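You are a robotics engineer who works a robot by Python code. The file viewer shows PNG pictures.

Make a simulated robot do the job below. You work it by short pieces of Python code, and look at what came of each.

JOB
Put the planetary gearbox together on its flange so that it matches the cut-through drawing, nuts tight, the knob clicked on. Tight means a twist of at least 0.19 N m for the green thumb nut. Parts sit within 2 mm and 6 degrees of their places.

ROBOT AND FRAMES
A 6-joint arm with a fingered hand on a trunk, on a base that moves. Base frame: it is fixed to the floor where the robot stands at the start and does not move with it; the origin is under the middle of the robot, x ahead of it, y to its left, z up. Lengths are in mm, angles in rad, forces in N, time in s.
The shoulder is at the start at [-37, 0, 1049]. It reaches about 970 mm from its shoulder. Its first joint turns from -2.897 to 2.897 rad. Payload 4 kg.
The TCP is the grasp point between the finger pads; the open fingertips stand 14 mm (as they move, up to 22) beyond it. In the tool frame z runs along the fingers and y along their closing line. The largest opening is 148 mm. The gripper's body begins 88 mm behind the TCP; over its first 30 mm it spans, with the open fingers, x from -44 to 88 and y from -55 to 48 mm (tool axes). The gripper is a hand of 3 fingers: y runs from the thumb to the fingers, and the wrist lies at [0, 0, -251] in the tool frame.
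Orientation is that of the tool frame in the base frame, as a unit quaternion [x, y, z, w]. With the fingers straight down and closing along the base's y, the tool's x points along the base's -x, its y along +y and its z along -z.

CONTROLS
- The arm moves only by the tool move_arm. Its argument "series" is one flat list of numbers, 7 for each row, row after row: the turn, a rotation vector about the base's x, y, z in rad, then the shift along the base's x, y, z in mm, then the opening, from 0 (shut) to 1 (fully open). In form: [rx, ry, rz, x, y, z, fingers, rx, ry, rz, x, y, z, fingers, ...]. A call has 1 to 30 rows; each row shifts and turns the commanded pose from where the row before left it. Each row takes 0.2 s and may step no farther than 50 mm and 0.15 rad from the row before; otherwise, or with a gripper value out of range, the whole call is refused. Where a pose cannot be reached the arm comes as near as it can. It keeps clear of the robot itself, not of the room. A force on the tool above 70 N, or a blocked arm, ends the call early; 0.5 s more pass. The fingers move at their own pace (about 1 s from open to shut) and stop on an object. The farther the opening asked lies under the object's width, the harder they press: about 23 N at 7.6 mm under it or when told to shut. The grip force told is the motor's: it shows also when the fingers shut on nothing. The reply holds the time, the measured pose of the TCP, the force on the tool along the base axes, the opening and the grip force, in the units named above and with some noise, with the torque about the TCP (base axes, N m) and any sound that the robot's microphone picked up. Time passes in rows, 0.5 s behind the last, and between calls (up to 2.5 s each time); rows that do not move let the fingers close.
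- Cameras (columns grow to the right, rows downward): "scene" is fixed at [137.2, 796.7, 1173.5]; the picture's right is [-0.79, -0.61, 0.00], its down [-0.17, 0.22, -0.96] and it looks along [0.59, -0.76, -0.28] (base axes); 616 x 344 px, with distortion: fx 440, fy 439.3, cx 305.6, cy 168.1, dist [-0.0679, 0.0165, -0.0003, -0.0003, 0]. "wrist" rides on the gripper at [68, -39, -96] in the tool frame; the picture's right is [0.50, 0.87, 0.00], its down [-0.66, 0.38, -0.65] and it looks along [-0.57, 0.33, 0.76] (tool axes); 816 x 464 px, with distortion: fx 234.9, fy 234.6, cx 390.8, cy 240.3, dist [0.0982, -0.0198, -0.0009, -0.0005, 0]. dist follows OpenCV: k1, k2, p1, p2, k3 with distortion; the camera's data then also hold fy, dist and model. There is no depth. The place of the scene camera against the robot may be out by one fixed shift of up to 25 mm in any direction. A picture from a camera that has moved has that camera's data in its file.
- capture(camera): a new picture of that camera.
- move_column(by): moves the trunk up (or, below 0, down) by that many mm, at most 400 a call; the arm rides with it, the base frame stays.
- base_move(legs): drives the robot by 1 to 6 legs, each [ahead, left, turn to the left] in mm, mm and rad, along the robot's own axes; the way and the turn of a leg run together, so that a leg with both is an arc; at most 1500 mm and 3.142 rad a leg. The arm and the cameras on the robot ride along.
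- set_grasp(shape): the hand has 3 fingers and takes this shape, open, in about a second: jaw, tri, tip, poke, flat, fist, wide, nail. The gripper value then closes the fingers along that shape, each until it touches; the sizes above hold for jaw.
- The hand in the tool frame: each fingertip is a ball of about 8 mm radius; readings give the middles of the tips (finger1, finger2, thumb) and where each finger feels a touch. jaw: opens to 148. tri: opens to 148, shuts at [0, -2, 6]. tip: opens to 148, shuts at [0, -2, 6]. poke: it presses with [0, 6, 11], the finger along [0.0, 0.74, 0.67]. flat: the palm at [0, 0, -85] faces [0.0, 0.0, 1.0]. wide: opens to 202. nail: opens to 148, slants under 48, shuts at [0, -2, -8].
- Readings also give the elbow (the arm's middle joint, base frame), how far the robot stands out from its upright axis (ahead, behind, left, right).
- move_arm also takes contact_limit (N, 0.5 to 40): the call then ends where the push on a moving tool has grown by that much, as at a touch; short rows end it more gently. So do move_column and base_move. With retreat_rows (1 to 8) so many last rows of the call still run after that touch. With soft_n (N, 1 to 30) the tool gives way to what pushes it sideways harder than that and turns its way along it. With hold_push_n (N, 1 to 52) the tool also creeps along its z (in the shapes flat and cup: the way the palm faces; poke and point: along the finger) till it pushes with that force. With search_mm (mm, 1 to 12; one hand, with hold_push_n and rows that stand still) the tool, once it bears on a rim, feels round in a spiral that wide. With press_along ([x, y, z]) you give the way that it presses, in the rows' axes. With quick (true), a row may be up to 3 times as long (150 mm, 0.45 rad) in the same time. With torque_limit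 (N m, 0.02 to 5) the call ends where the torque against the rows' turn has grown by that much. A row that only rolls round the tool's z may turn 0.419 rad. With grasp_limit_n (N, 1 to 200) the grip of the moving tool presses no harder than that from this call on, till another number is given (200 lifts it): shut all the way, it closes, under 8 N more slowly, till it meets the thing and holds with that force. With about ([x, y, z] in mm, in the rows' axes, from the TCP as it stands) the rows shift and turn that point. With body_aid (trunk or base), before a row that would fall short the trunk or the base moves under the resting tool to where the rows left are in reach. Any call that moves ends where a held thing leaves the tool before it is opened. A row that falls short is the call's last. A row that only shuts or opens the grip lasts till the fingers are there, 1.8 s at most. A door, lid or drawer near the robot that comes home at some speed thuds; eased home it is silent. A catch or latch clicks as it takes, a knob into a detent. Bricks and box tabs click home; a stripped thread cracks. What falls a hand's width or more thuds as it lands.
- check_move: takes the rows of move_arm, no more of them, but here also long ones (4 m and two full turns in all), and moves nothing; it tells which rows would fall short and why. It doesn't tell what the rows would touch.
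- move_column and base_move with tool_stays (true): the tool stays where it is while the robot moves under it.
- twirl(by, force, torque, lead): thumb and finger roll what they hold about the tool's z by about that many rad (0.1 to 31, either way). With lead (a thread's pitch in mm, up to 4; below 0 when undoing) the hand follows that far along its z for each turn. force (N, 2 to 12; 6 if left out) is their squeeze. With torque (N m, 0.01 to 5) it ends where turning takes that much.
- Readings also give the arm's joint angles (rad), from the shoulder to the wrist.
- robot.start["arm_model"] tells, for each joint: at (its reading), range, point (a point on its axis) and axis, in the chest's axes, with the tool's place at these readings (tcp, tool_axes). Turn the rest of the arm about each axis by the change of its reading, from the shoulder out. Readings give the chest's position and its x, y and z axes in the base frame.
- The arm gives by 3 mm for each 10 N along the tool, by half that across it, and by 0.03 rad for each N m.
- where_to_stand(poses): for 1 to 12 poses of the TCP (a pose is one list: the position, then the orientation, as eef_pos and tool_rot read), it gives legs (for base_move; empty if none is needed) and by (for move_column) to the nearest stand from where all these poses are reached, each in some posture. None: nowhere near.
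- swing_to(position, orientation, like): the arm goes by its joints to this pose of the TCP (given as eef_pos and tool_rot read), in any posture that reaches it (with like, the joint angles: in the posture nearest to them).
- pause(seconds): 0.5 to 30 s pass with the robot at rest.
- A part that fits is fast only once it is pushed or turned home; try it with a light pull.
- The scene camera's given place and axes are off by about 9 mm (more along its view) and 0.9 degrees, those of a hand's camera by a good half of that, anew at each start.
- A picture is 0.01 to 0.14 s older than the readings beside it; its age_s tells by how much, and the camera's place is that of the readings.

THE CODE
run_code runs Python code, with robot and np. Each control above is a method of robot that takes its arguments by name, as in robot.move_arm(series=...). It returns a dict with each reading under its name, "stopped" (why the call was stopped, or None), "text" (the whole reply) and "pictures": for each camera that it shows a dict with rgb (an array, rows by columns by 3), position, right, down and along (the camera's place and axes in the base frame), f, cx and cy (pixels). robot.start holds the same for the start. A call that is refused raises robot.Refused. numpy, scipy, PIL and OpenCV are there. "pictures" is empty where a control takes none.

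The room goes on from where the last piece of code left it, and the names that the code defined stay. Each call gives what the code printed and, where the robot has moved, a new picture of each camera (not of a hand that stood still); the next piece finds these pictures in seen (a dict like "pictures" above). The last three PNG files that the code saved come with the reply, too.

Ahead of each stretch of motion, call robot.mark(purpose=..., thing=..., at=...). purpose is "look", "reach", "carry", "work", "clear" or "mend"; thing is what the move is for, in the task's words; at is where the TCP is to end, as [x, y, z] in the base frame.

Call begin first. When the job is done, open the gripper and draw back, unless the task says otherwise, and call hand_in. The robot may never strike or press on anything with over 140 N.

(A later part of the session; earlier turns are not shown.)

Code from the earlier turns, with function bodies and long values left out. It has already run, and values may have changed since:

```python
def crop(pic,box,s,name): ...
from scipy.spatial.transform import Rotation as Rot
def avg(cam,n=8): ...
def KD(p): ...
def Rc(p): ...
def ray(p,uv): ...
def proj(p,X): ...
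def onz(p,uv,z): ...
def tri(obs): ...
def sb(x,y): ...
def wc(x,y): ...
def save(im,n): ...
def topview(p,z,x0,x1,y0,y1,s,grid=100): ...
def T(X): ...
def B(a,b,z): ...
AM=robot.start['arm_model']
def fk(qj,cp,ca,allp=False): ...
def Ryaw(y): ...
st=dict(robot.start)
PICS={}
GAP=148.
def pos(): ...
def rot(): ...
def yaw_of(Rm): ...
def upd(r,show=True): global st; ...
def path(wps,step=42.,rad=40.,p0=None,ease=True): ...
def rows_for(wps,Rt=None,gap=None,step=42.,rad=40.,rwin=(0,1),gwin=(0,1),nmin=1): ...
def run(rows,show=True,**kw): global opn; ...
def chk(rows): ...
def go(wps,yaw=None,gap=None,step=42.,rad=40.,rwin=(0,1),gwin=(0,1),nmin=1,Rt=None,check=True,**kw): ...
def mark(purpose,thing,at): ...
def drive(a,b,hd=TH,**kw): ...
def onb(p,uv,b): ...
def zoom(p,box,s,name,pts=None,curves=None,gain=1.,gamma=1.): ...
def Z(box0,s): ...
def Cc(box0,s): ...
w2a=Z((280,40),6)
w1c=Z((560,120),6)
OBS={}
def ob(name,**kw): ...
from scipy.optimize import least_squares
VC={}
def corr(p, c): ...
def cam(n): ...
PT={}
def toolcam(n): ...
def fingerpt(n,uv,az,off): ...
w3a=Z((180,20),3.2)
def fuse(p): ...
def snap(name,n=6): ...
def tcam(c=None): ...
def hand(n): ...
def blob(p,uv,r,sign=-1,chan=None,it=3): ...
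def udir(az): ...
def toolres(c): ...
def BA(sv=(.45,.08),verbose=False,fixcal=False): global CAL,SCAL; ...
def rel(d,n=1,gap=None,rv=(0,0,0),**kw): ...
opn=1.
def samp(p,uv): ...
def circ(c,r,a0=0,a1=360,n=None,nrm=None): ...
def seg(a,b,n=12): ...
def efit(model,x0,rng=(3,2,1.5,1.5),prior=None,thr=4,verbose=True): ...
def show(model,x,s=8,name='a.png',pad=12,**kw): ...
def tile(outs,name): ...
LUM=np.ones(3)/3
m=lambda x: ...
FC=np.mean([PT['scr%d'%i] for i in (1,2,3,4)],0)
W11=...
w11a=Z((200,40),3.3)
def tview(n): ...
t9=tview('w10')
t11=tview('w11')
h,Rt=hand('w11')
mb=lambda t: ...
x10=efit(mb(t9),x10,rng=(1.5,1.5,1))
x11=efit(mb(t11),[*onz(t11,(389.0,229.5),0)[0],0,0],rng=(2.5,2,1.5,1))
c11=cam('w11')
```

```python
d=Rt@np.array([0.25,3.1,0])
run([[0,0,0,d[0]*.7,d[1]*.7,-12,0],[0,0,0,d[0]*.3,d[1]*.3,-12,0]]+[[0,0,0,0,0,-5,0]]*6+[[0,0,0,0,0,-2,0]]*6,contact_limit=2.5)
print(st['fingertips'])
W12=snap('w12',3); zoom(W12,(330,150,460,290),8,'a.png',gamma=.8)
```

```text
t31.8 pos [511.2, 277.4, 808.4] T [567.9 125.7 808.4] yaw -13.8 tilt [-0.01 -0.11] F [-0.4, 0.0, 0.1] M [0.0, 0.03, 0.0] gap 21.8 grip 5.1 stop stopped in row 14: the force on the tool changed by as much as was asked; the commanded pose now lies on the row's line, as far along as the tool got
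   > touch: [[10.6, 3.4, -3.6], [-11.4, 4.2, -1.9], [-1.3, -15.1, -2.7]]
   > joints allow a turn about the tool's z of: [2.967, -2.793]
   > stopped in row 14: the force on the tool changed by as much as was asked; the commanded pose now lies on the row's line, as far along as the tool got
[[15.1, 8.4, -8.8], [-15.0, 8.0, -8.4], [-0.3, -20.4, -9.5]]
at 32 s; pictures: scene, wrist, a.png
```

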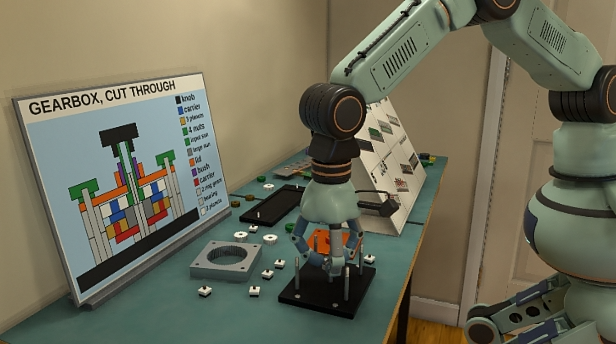

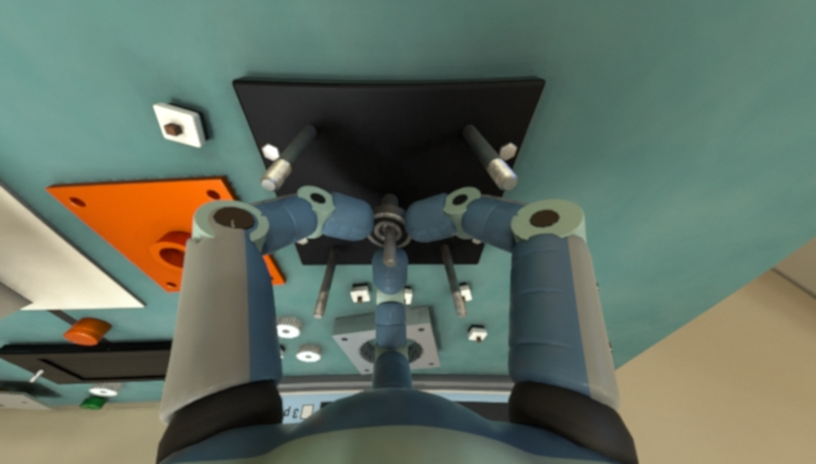

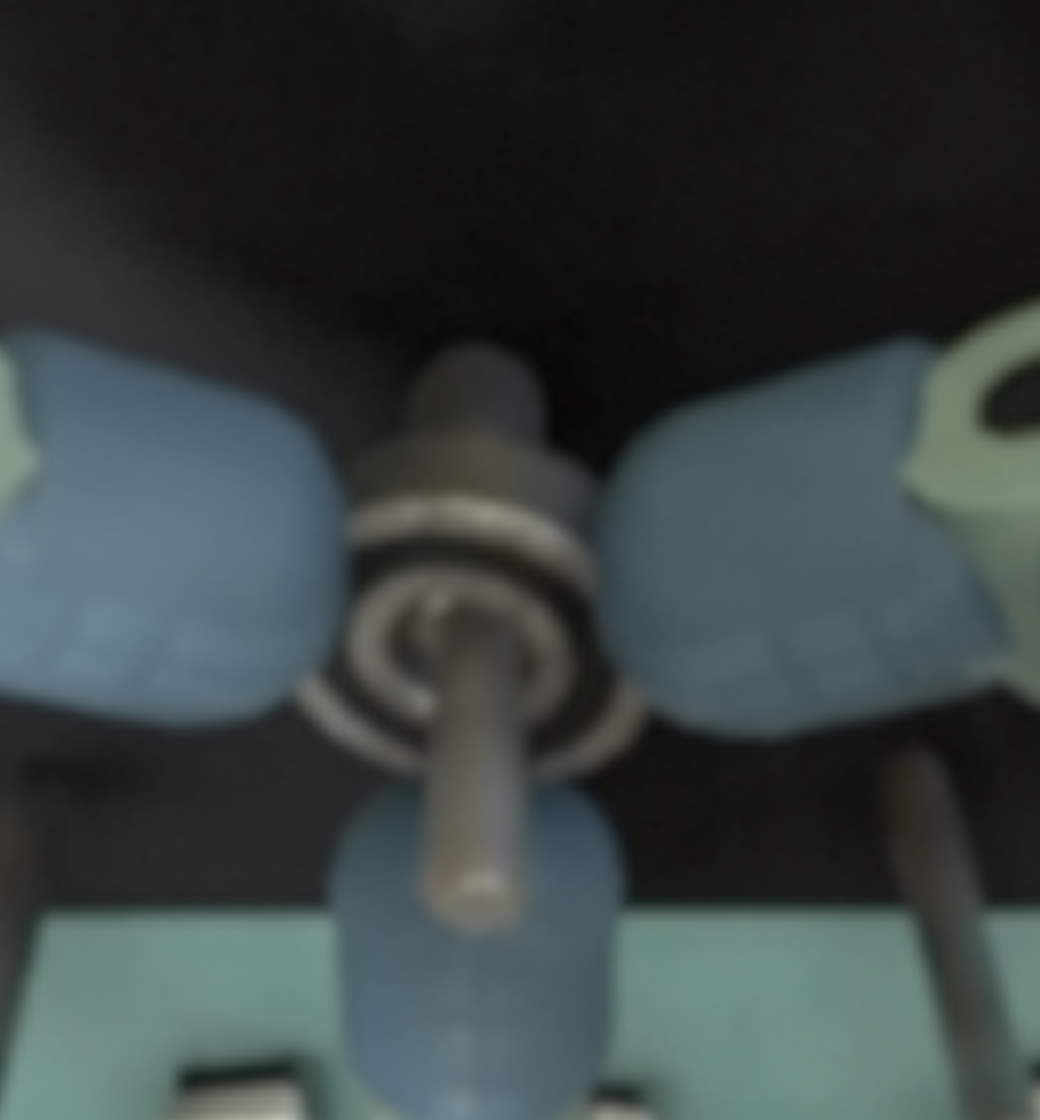

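```python
mark('work','bearing',[511.2,277,786])
run([[0,0,0,0,0,0,0]]*6,hold_push_n=3)
print(st['fingertips'])
W13=snap('w13',3); zoom(W13,(330,150,460,290),8,'a.png',gamma=.8)
```

```text
t33.1 pos [511.3, 277.3, 807.9] T [567.9 125.6 807.9] yaw -13.8 tilt [-0.01 -0.11] F [-1.8, 2.7, 2.8] M [-0.01, 0.0, -0.03] gap 21.6 grip 5.2 stop None
   > mean force: [-0.59, 0.91, 2.16]
   > touch: [[10.2, 5.2, -2.7], [-11.3, 3.7, -2.3], [0.2, -14.1, -1.7]]
   > joints allow a turn about the tool's z of: [2.967, -2.793]
[[15.1, 8.4, -8.8], [-15.0, 8.0, -8.4], [-0.3, -20.4, -9.5]]
at 33 s; pictures: scene, wrist, a.png
```

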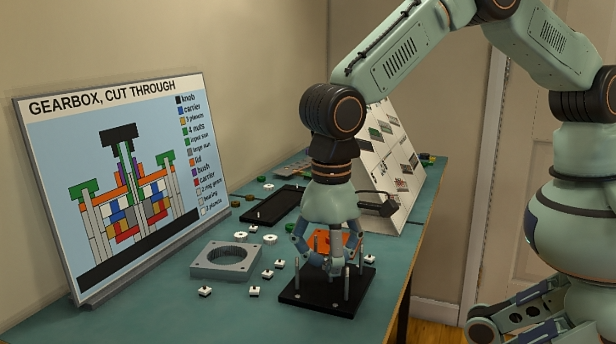

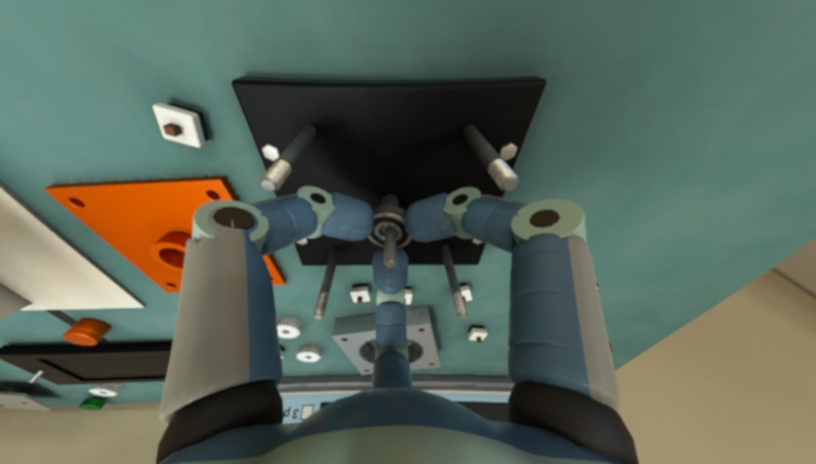

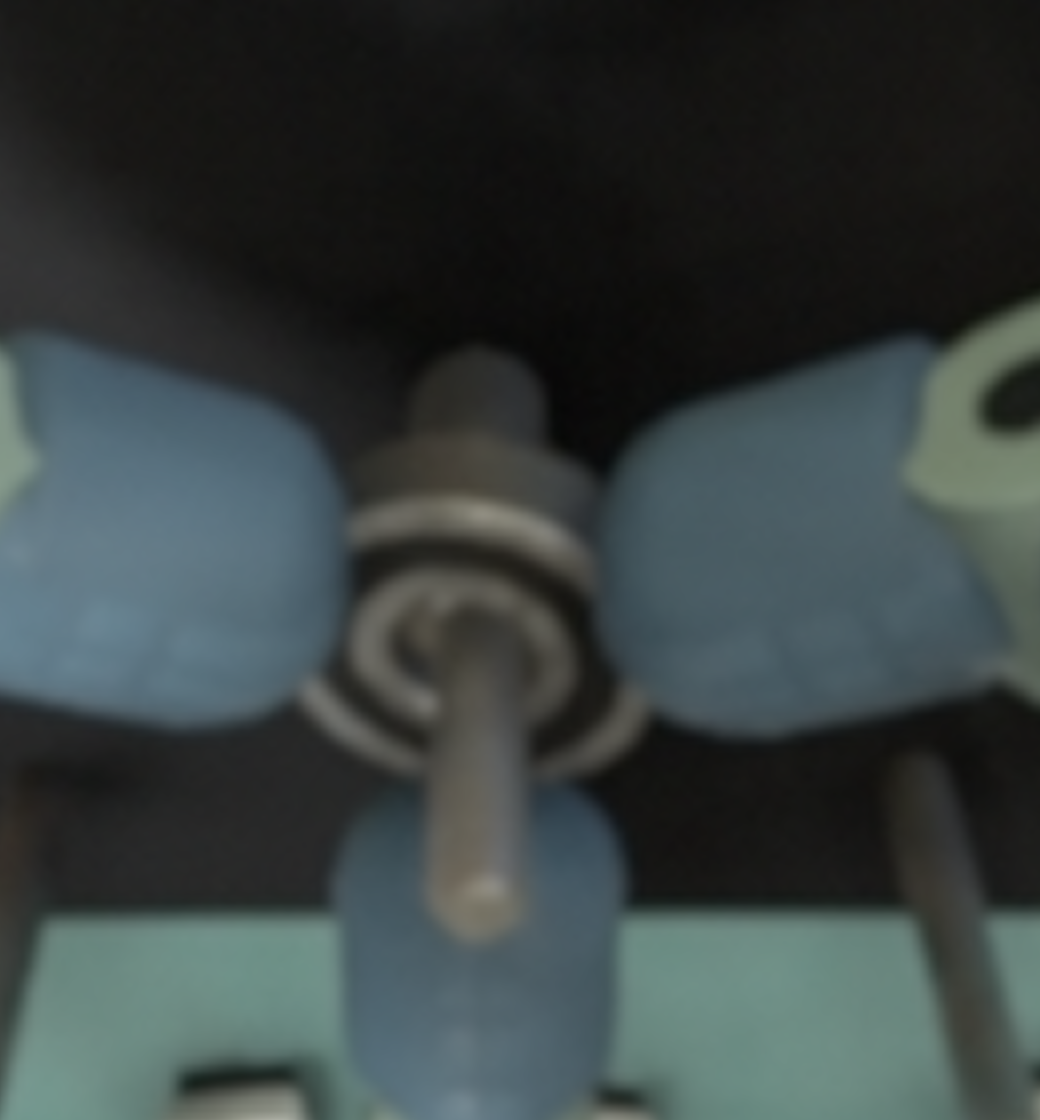

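```python
mark('mend','bearing',pos())
run([[0,0,0,0,0,.5,30/GAP],[0,0,0,0,0,0,32/GAP],[0,0,0,0,0,0,32/GAP]])
print(st['fingertips'])
W14=snap('w14',4); zoom(W14,(330,150,460,290),8,'a.png',gamma=.8)
```

```text
t34.5 pos [511.0, 275.0, 808.0] T [567.  123.5 808. ] yaw -13.8 tilt [-0.01 -0.11] F [-0.1, 1.0, 0.7] M [-0.01, -0.03, 0.02] gap 30.7 grip 0.1 stop None
   > mean force: [-0.21, 0.41, 0.49]
   > joints allow a turn about the tool's z of: [2.967, -2.793]
[[19.7, 12.5, -8.1], [-21.4, 11.3, -8.1], [-0.4, -24.6, -8.0]]
at 35 s; pictures: scene, wrist, a.png
```

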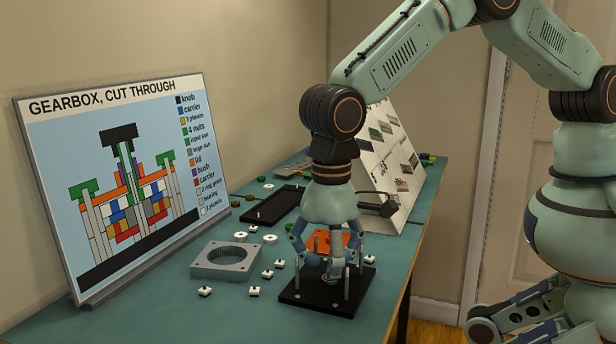

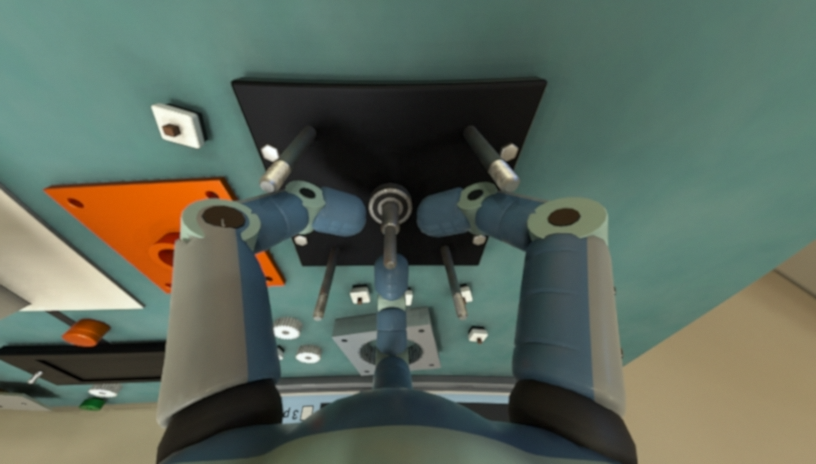

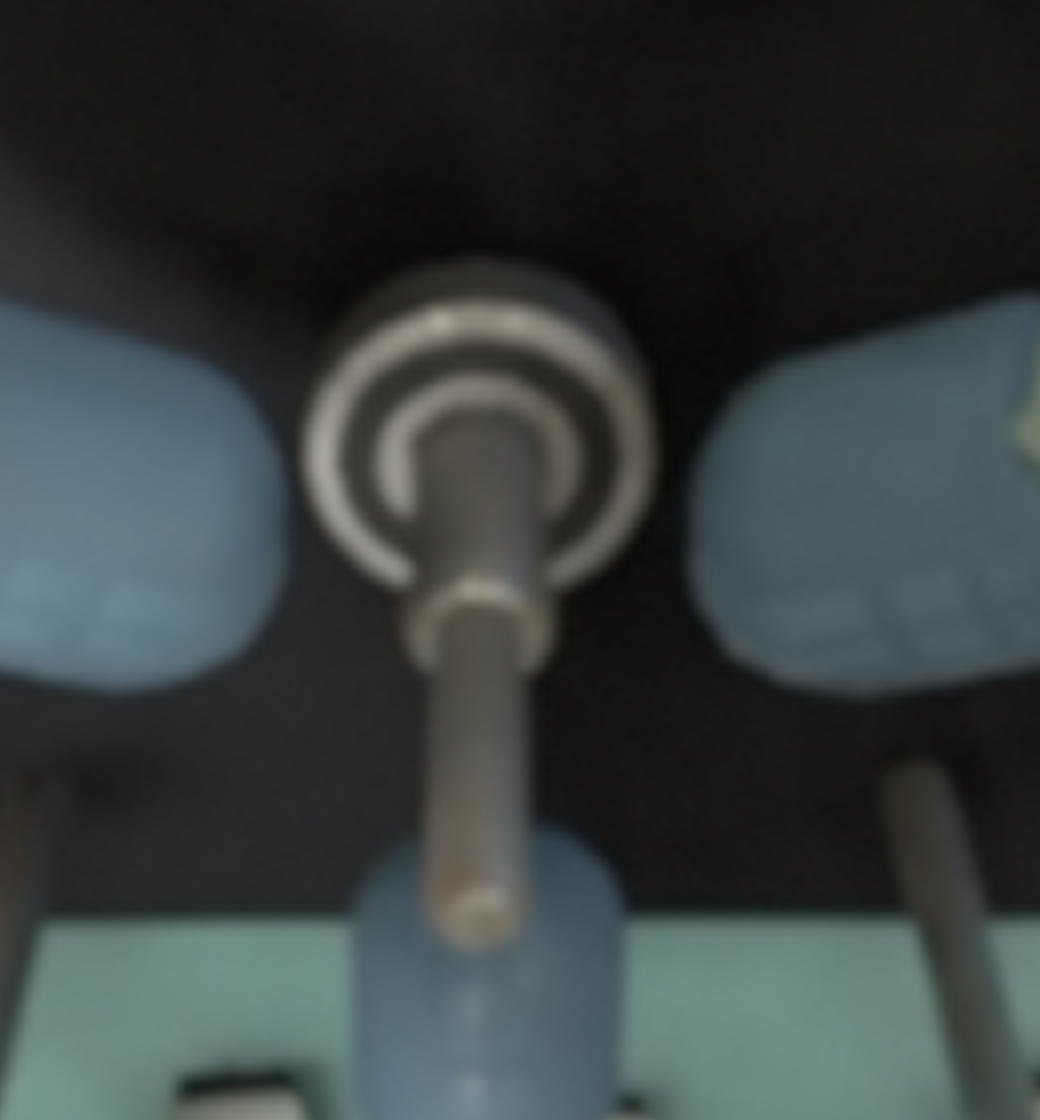

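```python
tile([zoom(W14,(220,65,560,330),4.5,None,pts=proj(cam('w14'),[PT[k] for k in PT]),gamma=.7)],'a.png')
```

```text
Traceback (most recent call last):
  File "code30", line 1, in <module>
    tile([zoom(W14,(220,65,560,330),4.5,None,pts=proj(cam('w14'),[PT[k] for k in PT]),gamma=.7)],'a.png')
          ~~~~^^^^^^^^^^^^^^^^^^^^^^^^^^^^^^^^^^^^^^^^^^^^^^^^^^^^^^^^^^^^^^^^^^^^^^^^^^^^^^^^^
  File "code10", line 11, in zoom
    for u,v in pts: cv2.drawMarker(o,(int(round((u-x0)*s)),int(round((v-y0)*s))),(255,0,255),cv2.MARKER_CROSS,9,1)
                    ~~~~~~~~~~~~~~^^^^^^^^^^^^^^^^^^^^^^^^^^^^^^^^^^^^^^^^^^^^^^^^^^^^^^^^^^^^^^^^^^^^^^^^^^^^^^^^
cv2.error: OpenCV(4.12.0) :-1: error: (-5:Bad argument) in function 'drawMarker'
> Overload resolution failed:
>  - Can't parse 'position'. Sequence item with index 0 has a wrong type
>  - Can't parse 'position'. Sequence item with index 0 has a wrong type
at 35 s; pictures: none, as the robot has not moved
```

```python
def vis(n,keys=None):
    p=cam(n); out=[]
    for k in (keys or PT):
        c=Rc(p)@(PT[k]-p['position'])
        if c[2]>10 and np.hypot(c[0],c[1])<1.8*c[2]: out.append(proj(p,PT[k])[0])
    return out
tile([zoom(W14,(220,65,560,330),4.5,None,pts=vis('w14'),gamma=.7)],'a.png');
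```

```text
at 35 s; pictures: a.png
```

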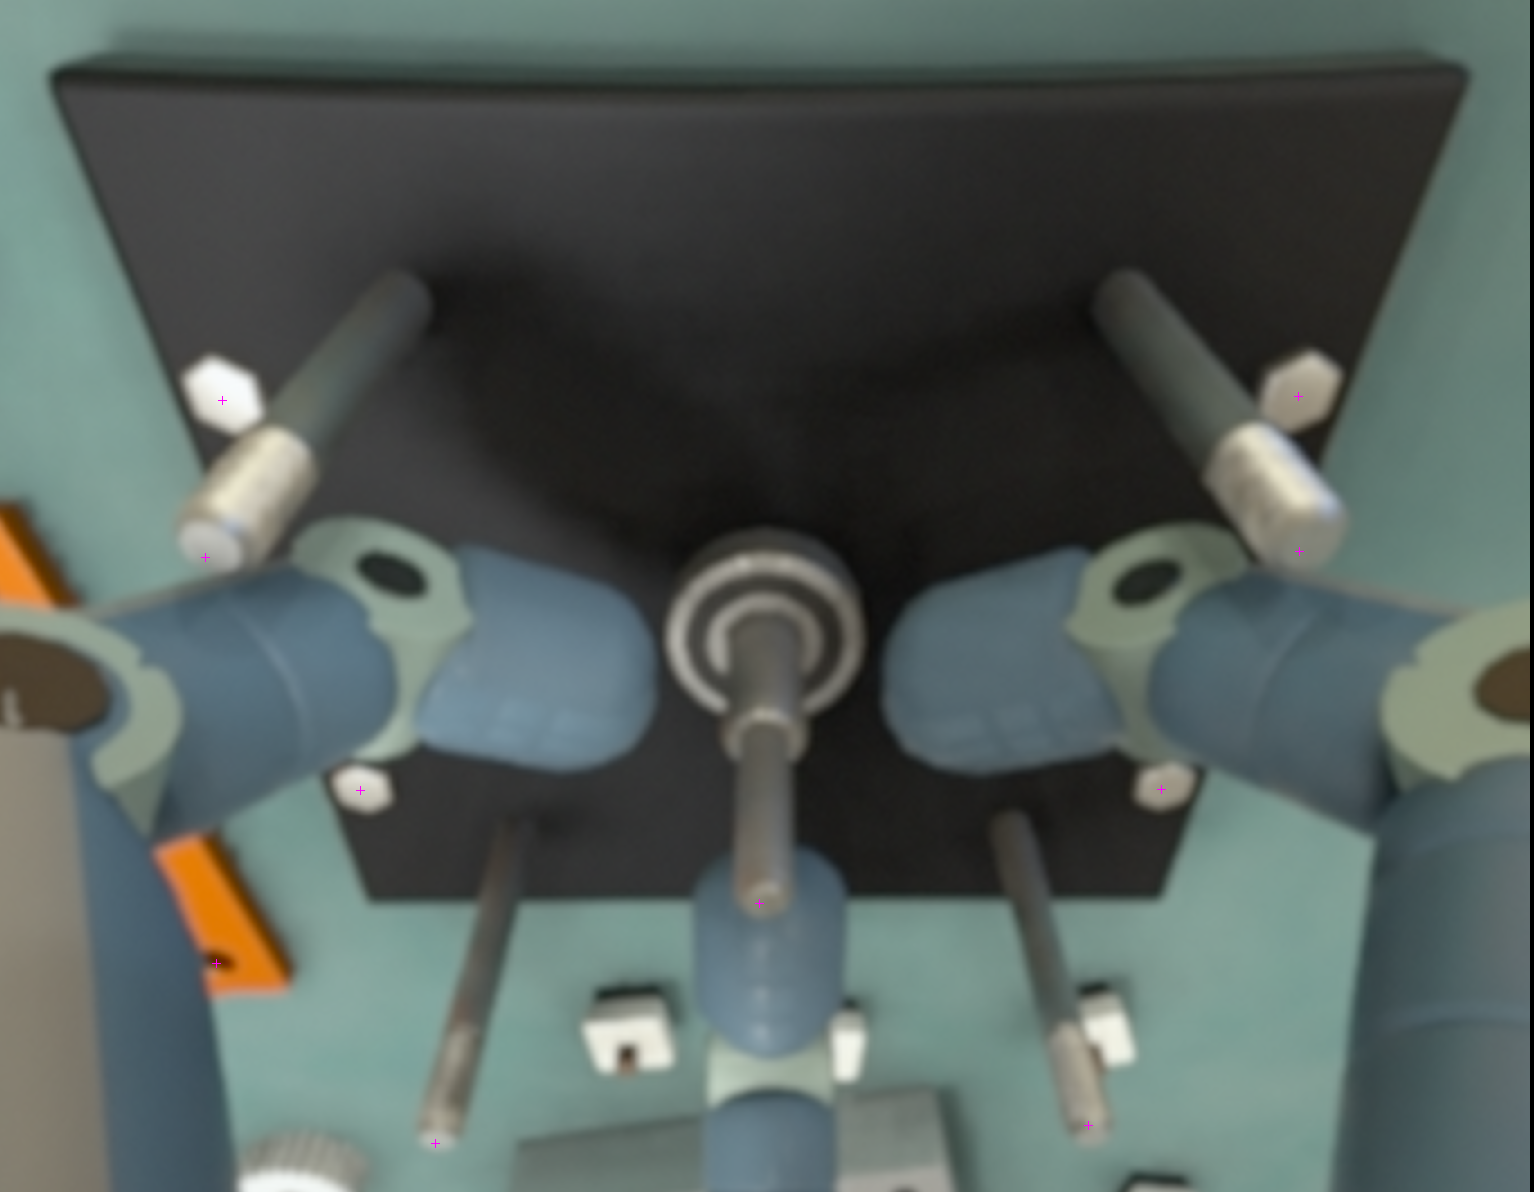

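```python
w14a=Z((220,65),4.5)
ob('scr2',w14=w14a(223,395)); ob('scr4',w14=w14a(1301,391)); ob('scr1',w14=w14a(362,790)); ob('scr3',w14=w14a(1163,786))
ob('shaft',w14=w14a(765,899)); ob('stFR',w14=w14a(211,547)); ob('stFL',w14=w14a(1305,542)); ob('stBR',w14=w14a(437,1140)); ob('stBL',w14=w14a(1092,1134))
for k,uv in (('wp1',(287,329.3)),('wp2',(308,355.7))): ob(k,w14=blob(W14,uv,3))
for k in ('scr2','scr4'): ob(k,w11=blob(W11,OBS[k]['w11'],6,1))
BA()
for k in ('scr1','scr2','scr3','scr4','shaft','stFL','stFR','stBL','stBR'): print(k,PT[k],T(PT[k]))
print(VC['w11'],VC['w14'])
c11,c14=cam('w11'),cam('w14')
def FP(x,a,b,z=0):
    t=np.radians(x[3]); return np.array([x[0]+a*np.cos(t)-b*np.sin(t),x[1]+a*np.sin(t)+b*np.cos(t),x[2]+z])
def mfl(x):
    H=x[4];G=x[5]
    o=[(c14,seg(FP(x,-H,-60),FP(x,-H,60),30),None),(c14,seg(FP(x,H,-60),FP(x,H,-20)),None),(c14,seg(FP(x,H,20),FP(x,H,60)),None)]
    for s_ in(-1,1):
        o+=[(c14,seg(FP(x,-62,s_*G),FP(x,-38,s_*G)),None),(c14,seg(FP(x,40,s_*G),FP(x,62,s_*G)),None),(c11,seg(FP(x,-62,s_*G),FP(x,10,s_*G),20),None)]
    return o+[(c11,seg(FP(x,-H,-60),FP(x,-H,60),30),None)]
xf=efit(mfl,[511.3,274.3,780,16,70,70],rng=(5,3,2)); show(mfl,xf,3,'a.png')
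m=lambda x:[(c14,circ(x[:3],13,60,330),-LUM),(c14,circ(x[:3],7.7,60,330),-LUM),(c14,circ(x[:3],10.6,60,330),LUM)]
xb=efit(m,[511.3,274.3,786]); show(m,xb,10,'b.png')
m=lambda x:[(c14,circ([*PT['shaft'][:2],x[0]],13,60,330),-LUM)]
efit(m,[786])
```

```text
CAL [-0.84  2.43 -1.55 -0.22  0.21  0.29] sd [0.21 1.03 2.25 0.08 0.06 0.05] SCAL [-8.91  5.8  23.33 -0.73 -0.43 -0.19] rms 0.24708619618893968 tool [-1.21 -0.08 -0.35  0.79  0.5   0.14  0.72 -0.27  0.27]
  big ('scr4', 'w11') [-0.79  1.9 ]
  big ('stBL', 'w11') [0.08 2.04]
scr1 [557.74 223.44 781.91] [597.7  61.  781.9]
scr2 [500.05 206.73 781.66] [537.7  60.9 781.7]
scr3 [522.89 341.92 782.29] [596.9 184.6 782.3]
scr4 [464.84 325.66 782.21] [536.6 184.9 782.2]
shaft [511.29 274.58 833.85] [567.2 123.  833.8]
stFL [462.09 301.49 835.59] [527.3 162.4 835.6]
stFR [484.16 225.35 835.93] [527.5  83.2 835.9]
stBL [538.   323.69 835.72] [606.4 162.9 835.7]
stBR [560.4  247.44 836.15] [606.9  83.4 836.1]
[ 0.25 -0.44 -0.38 -0.04  0.05 -0.  ] [-0.22  0.29  0.06  0.03  0.   -0.02]
fit [542.51 283.53 778.37  16.31  32.    69.36] n [8, 0, 0, 10, 0, 15, 4, 8, 17, 0] med px 0.12
fit [511.39 274.72 787.07] n [45, 45, 45] med px 0.10
fit [786.97] n [45] med px 0.29
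at 35 s; pictures: a.png, b.png
```

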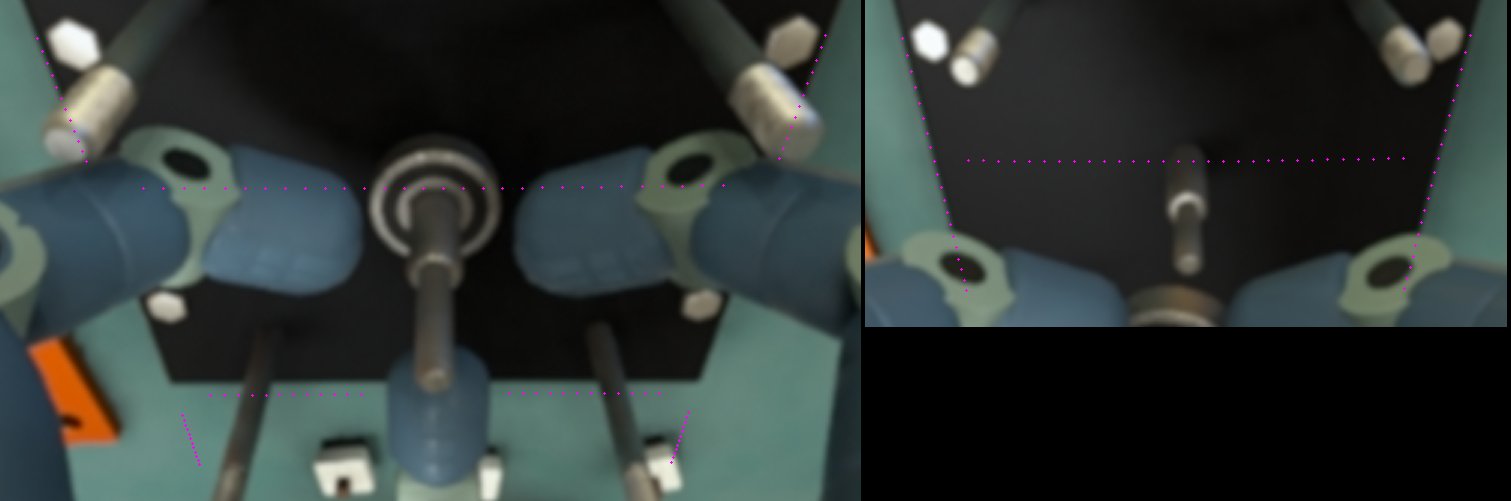

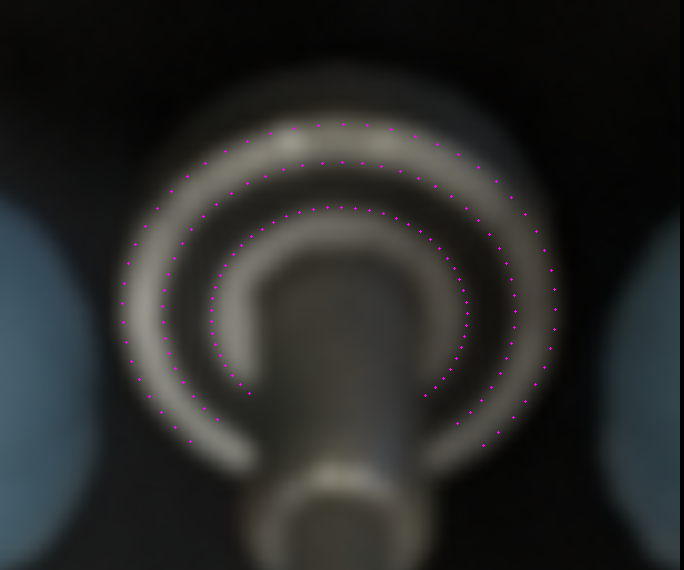

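```python
print(T(onz(c14,[(231.5,81.5),(546,80.5),(302,265),(478,264.3)],779.7)))
xf=efit(mfl,[511.3,274.5,779.7,16.3,62,69.4],rng=(4,3,2)); show(mfl,xf,3,'a.png')
c2,c3,c6=cam('w2'),cam('w3'),cam('w6')
w6a=Z((90,140),4)
ob('rp0',w2=w2a(723,977),w3=w3a(563,978),w6=w6a(1076,827)); ob('rp1',w2=w2a(768,874),w3=w3a(596,913),w6=w6a(1121,753)); ob('rp2',w2=w2a(643,893),w3=w3a(475,928),w6=w6a(962,770)); ob('rc',w2=w2a(709,903),w3=w3a(546,924),w6=w6a(1056,754))
ob('bp0',w2=w2a(769,698),w3=w3a(572,799),w6=w6a(1093,613)); ob('bp1',w2=w2a(848,589),w3=w3a(643,717),w6=w6a(1189,516)); ob('bp2',w2=w2a(717,580),w3=w3a(497,713),w6=w6a(995,507))
ob('yelO',w6=w6a(171,167)); ob('redM',w6=w6a(703,420)); ob('yelD',w6=w6a(783,586)); ob('bluM',w6=w6a(842,709)); ob('nutA',w6=w6a(814,280)); ob('sunL',w6=w6a(172,343)); ob('br2',w6=w6a(890,831)); ob('cardBR',w6=w6a(1457,120))
ob('drTL',scene=(12,98.5),w1=None) if False else None
BA()
for k in ('rp0','rp1','rp2','rc','bp0','bp1','bp2','sunL','nutA','br1','br2','br3','nutD'): print(k,PT[k],T(PT[k]))
c2,c3,c6=cam('w2'),cam('w3'),cam('w6')
RED=np.array([1,-.5,-.5]);BLU=np.array([-.5,-.5,1]);GRN=np.array([-.5,1,-.5])
m=lambda x:[(c2,circ(x[:3],x[3]),RED*-1),(c3,circ(x[:3],x[3],-70,100),-RED),(c6,circ(x[:3],x[3],-70,90),-RED),(c3,circ([x[0],x[1],x[4]],x[3],130,260),-RED),(c6,circ([x[0],x[1],x[4]],x[3],130,260),-RED)]
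xr=efit(m,[*PT['rc'],30,767.7]); show(m,xr,6,'b.png')
sc=cam('scene')
print('drawing foot',T(onz(sc,[(93,310),(231,214),(70,298)],767.7)))
crop(W11,(0,280,290,400),5,'c.png')
```

```text
[[508.5  54.8 779.7]
 [507.9 190.9 779.7]
 [624.9  54.9 779.7]
 [624.5 191.6 779.7]]
fit [510.72 274.28 778.57  16.2   60.14  69.34] n [30, 11, 10, 10, 11, 18, 10, 11, 18, 27] med px 0.10
CAL [-0.84  2.46 -1.55 -0.21  0.21  0.3 ] sd [0.21 1.03 2.24 0.08 0.06 0.05] SCAL [-9.08  5.61 23.38 -0.75 -0.42 -0.2 ] rms 0.2570151834834726 tool [-1.22 -0.14 -0.37  0.79  0.48  0.13  0.72 -0.27  0.28]
  big ('bp1', 'w3') [-0.14  1.05]
  big ('scr4', 'w11') [-0.79  1.9 ]
  big ('stBL', 'w11') [0.08 2.05]
rp0 [ 851.69 -381.57  780.81] [ 713.5 -601.5  780.8]
rp1 [ 807.94 -377.96  780.39] [ 672.5 -586.   780.4]
rp2 [ 826.56 -417.8   780.53] [ 679.4 -629.4  780.5]
rc [ 828.61 -392.94  772.63] [ 688.2 -606.1  772.6]
bp0 [ 749.92 -397.35  780.69] [ 611.3 -588.7  780.7]
bp1 [ 712.89 -384.7   780.45] [ 579.2 -566.3  780.4]
bp2 [ 721.   -423.3   780.24] [ 576.4 -605.6  780.2]
sunL [ 712.32 -551.24  782.59] [ 532.8 -726.2  782.6]
nutA [ 675.47 -458.51  778.87] [ 522.9 -626.9  778.9]
br1 [ 884.98 -486.97  777.21] [ 716.5 -712.   777.2]
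br2 [ 868.33 -433.67  779.78] [ 715.2 -656.2  779.8]
br3 [1051.99 -398.08  775.7 ] [ 901.5 -672.6  775.7]
nutD [1066.27 -449.71  778.38] [ 901.  -726.2  778.4]
fit [ 828.27 -393.05  772.48   30.32  772.22] n [60, 27, 24, 21, 18] med px 0.18
drawing foot [[871.7 320.1 767.7]
 [873.8 -78.1 767.7]
 [930.2 311.6 767.7]]
at 35 s; pictures: a.png, b.png, c.png
```

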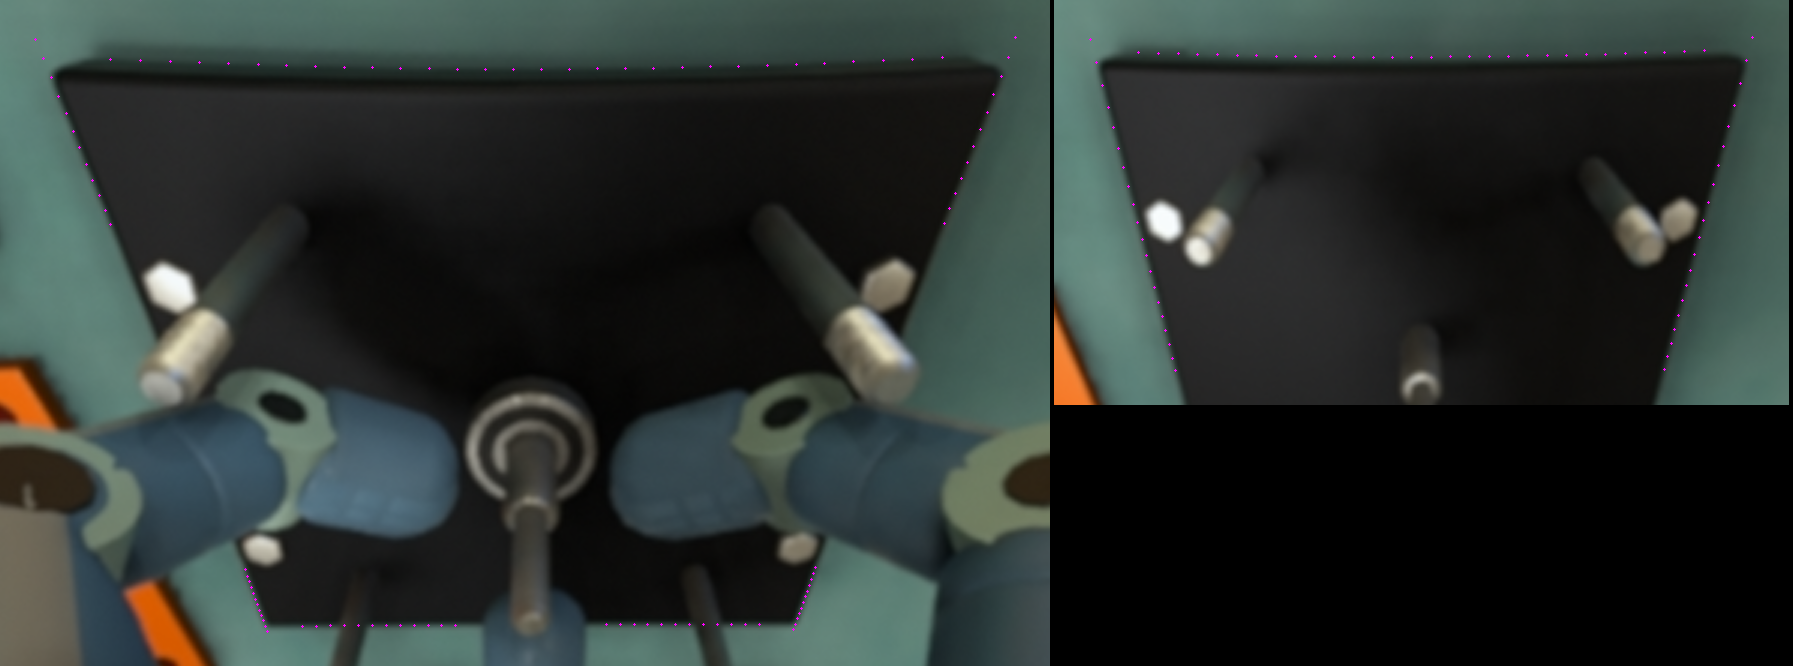

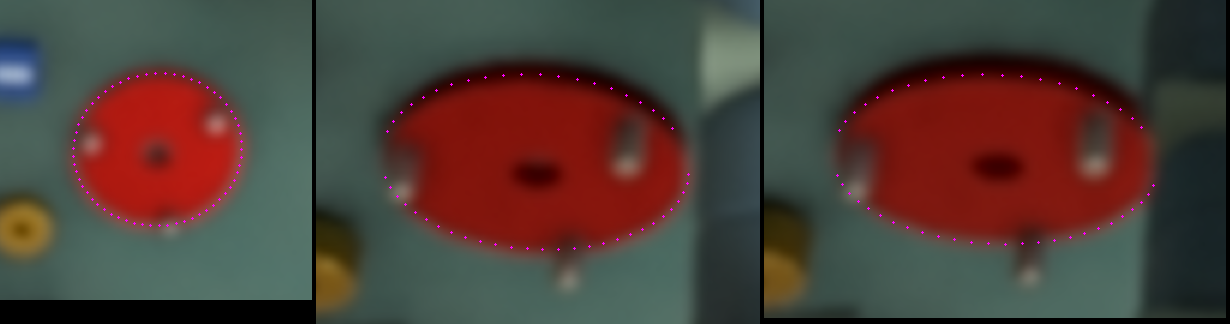

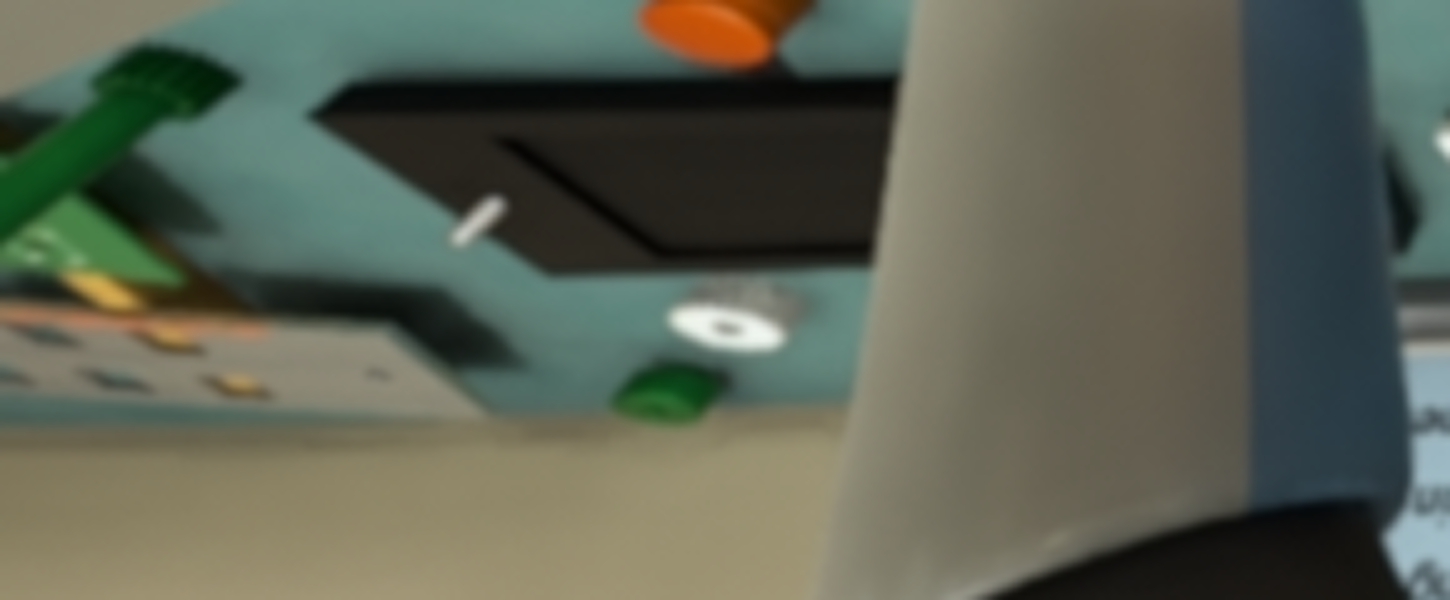

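```python
ZT=767.3
def quadpts(A,Bq,C,D,n=14):
    u,v=np.meshgrid(np.linspace(0,1,n*3),np.linspace(0,1,n*3)); u=u.ravel()[:,None];v=v.ravel()[:,None]
    return (1-v)*((1-u)*A+u*Bq)+v*((1-u)*D+u*C)
from scipy.spatial import cKDTree
OBST={'card':quadpts(B(497,-103.7,772),B(498,-524,772),B(650,-524,1034),B(650,-103.7,1034),40),
      'cardbase':quadpts(B(497,-103.7,771),B(498,-524,771),B(700,-524,771),B(700,-103.7,771),25),
      'fin':quadpts(B(510,-314,772),B(690,-314,772),B(612,-314,960),B(606,-314,960),12),
      'drawing':quadpts(B(880,-78,775),B(880,322,775),B(945,322,1075),B(945,-78,1075),35),
      'wall':quadpts(B(965,-900,760),B(965,500,760),B(965,500,1400),B(965,-900,1400),50)}
TREE={k:cKDTree(v) for k,v in OBST.items()}
def ik(X,Rt,q0,cp,ca):
    idx=[0,1,3,4,5,6]
    def f(x):
        q=np.zeros(7);q[idx]=x; p,Rm=fk(q,cp,ca); return np.r_[p-X,200*Rot.from_matrix(Rm@Rt.T).as_rotvec()]
    rg=np.array(AM['range'])[idx]
    r=least_squares(f,np.clip(np.array(q0)[idx],rg[:,0]+1e-3,rg[:,1]-1e-3),bounds=(rg[:,0],rg[:,1]),xtol=1e-5,ftol=1e-5); q=np.zeros(7);q[idx]=r.x
    return q,np.linalg.norm(r.fun)
def fingerchain(gap,shape='nail'):
    r=gap/2+8; f=np.clip((gap-48)/30,0,1) if shape=='nail' else 1
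    zt=-8+14*f
    dip=np.array([min(r+22-7*f,78),zt-11-9*f]); pip=np.array([min(.45*r+52-8*f,67),-45]); return [np.array([r,zt]),dip,pip,np.array([33,-88])]
def spheres(X,Rt,gap,shape='nail'):
    S=[];ch=fingerchain(gap,shape)
    for az in (30,150,270):
        for a,b in zip(ch[:-1],ch[1:]):
            for t in np.linspace(0,1,7):
                c=a+(b-a)*t; S.append([*(udir(az)*c[0]+[0,0,c[1]]),10,0])
    for z,r in ((-100,48),(-120,45),(-145,36),(-170,36),(-195,48),(-220,52)): S.append([0,0,z,r,1])
    S+=[[72,-42,-100,18,2],[80,-46,-112,20,2],[55,-32,-115,18,2]]
    S=np.array(S,float); S[:,:3]=S[:,:3]@Rt.T+X; return S
def clear(poses,gap,q0=None,cp=None,ca=None,shape='nail',verbose=True):
    q=np.array(st['joint angles'] if q0 is None else q0); cp=np.array(st['chest position'] if cp is None else cp); ca=st['chest axes'] if ca is None else ca
    best={};worst=0
    for i,(X,Rt) in enumerate(poses):
        q,e=ik(X,Rt,q,cp,ca); worst=max(worst,e); _,_,pp=fk(q,cp,ca,True)
        S=spheres(X,Rt,gap[i] if np.ndim(gap) else gap,shape); A=[[*pp[5],62,3]]
        for t in np.linspace(0,1,9): A+=[[*(pp[5]+(pp[3]-pp[5])*t),50+12*t,4],[*(pp[3]+(pp[1]-pp[3])*t),62,5]]
        S=np.vstack([S,A])
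        for k,tr in TREE.items():
            d=tr.query(S[:,:3])[0]-S[:,3]; j=d.argmin()
            if k not in best or d[j]<best[k][0]: best[k]=(round(d[j],1),['finger','palm','cam','wrist','fore','upper'][int(S[j,4])],i)
    if verbose: print('ik err %.1f'%worst,'q',q,{k:v for k,v in best.items() if v[0]<60})
    return min(v[0] for v in best.values()),worst,q
def poses_of(rows):
    X=pos();Rt=rot();out=[]
    for r in rows: X=X+r[3:6]; Rt=Rot.from_rotvec(r[:3]).as_matrix()@Rt; out.append((X,Rt))
    return out
def go(wps,yaw=None,gap=None,step=42.,rad=40.,rwin=(0,1),gwin=(0,1),nmin=1,Rt=None,minc=8,dry=False,held=None,**kw):
    if yaw is not None: Rt=Ryaw(yaw)
    rows,o1=rows_for(wps,Rt,gap,step,rad,rwin,gwin,nmin)
    c,e,q=clear(poses_of(rows),np.maximum(rows[:,6]*GAP,held or st['finger_gap']*(opn==0)),shape=st['shape'])
    if len(rows)<=30: t=chk(rows)
    else:
        m=np.array([np.r_[rows[i:i+2,:6].sum(0),rows[i,6]] for i in range(0,len(rows),2)]); t=chk(m)
    if dry or c<minc or not t.startswith('every'):
        print('NOT RUN' ,len(rows),'rows',c,t); 
        if not dry: raise Exception('path check')
        return
    return run(rows,**kw)
mark('clear','bearing',[511,275,875])
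RC=np.array([828.4,-392.9,0])
wp=[[511.2,274.6,885],B(480,-60,905),B(470,-520,905),B(590,-625,890),[RC[0],RC[1],815]]
go(wp,yaw=-4.8,gap=64,rad=70,rwin=(.15,.9),gwin=(.12,.6),dry=True)
clear([(np.array([RC[0],RC[1],772]),Ryaw(-4.8))],64,q0=[.5,.6,0,1.6,.2,.8,-1.8])
```

```text
ik err 0.0 q [ 0.46  0.69  0.    1.46  0.11  0.84 -1.73] {'card': (np.float64(15.0), 'finger', 18), 'cardbase': (np.float64(57.7), 'finger', 25), 'fin': (np.float64(42.2), 'finger', 13)}
NOT RUN 26 rows 15.0 every row is in reach
ik err 0.0 q [ 0.45  0.76  0.    1.45  0.11  0.77 -1.74] {'card': (np.float64(16.2), 'fore', 0), 'cardbase': (np.float64(30.7), 'finger', 0)}
at 35 s; pictures: scene, wrist
```

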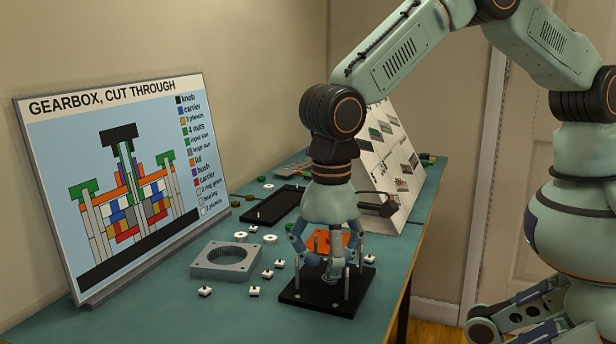

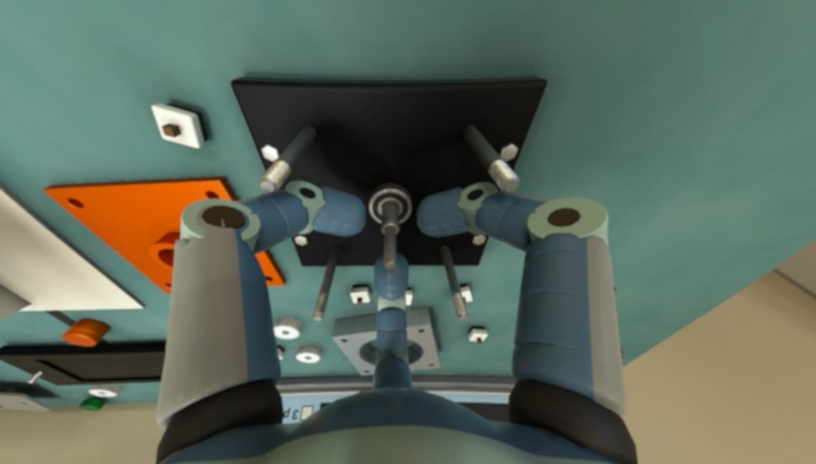

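```python
mark('reach','red carrier',[RC[0],RC[1],772])
wp=[[511.2,274.6,895],B(470,-60,915),B(455,-540,915),B(590,-632,890),[RC[0],RC[1],812]]
go(wp,yaw=-4.8,gap=64,rad=70,rwin=(.15,.9),gwin=(.12,.6))
print(st['fingertips'])
W15=snap('w15'); zoom(W15,(240,100,560,330),4.5,'a.png',pts=vis('w15'),gamma=.8)
```

```text
ik err 0.0 q [ 0.45  0.69  0.    1.46  0.11  0.84 -1.73] {'card': (np.float64(32.9), 'wrist', 26), 'cardbase': (np.float64(55.7), 'finger', 26), 'fin': (np.float64(55.3), 'finger', 13)}
t40.4 pos [828.3, -391.1, 811.6] T [ 688.4 -604.3  811.6] yaw -5.3 tilt [-0.34  0.13] F [0.0, 0.1, 0.2] M [-0.01, 0.01, -0.01] gap 63.5 grip 0.1 stop None
   > joints allow a turn about the tool's z of: [4.712, -1.222]
[[35.5, 20.0, 0.9], [-35.3, 20.4, 1.5], [0.1, -39.3, 1.2]]
at 40 s; pictures: scene, wrist, a.png
```

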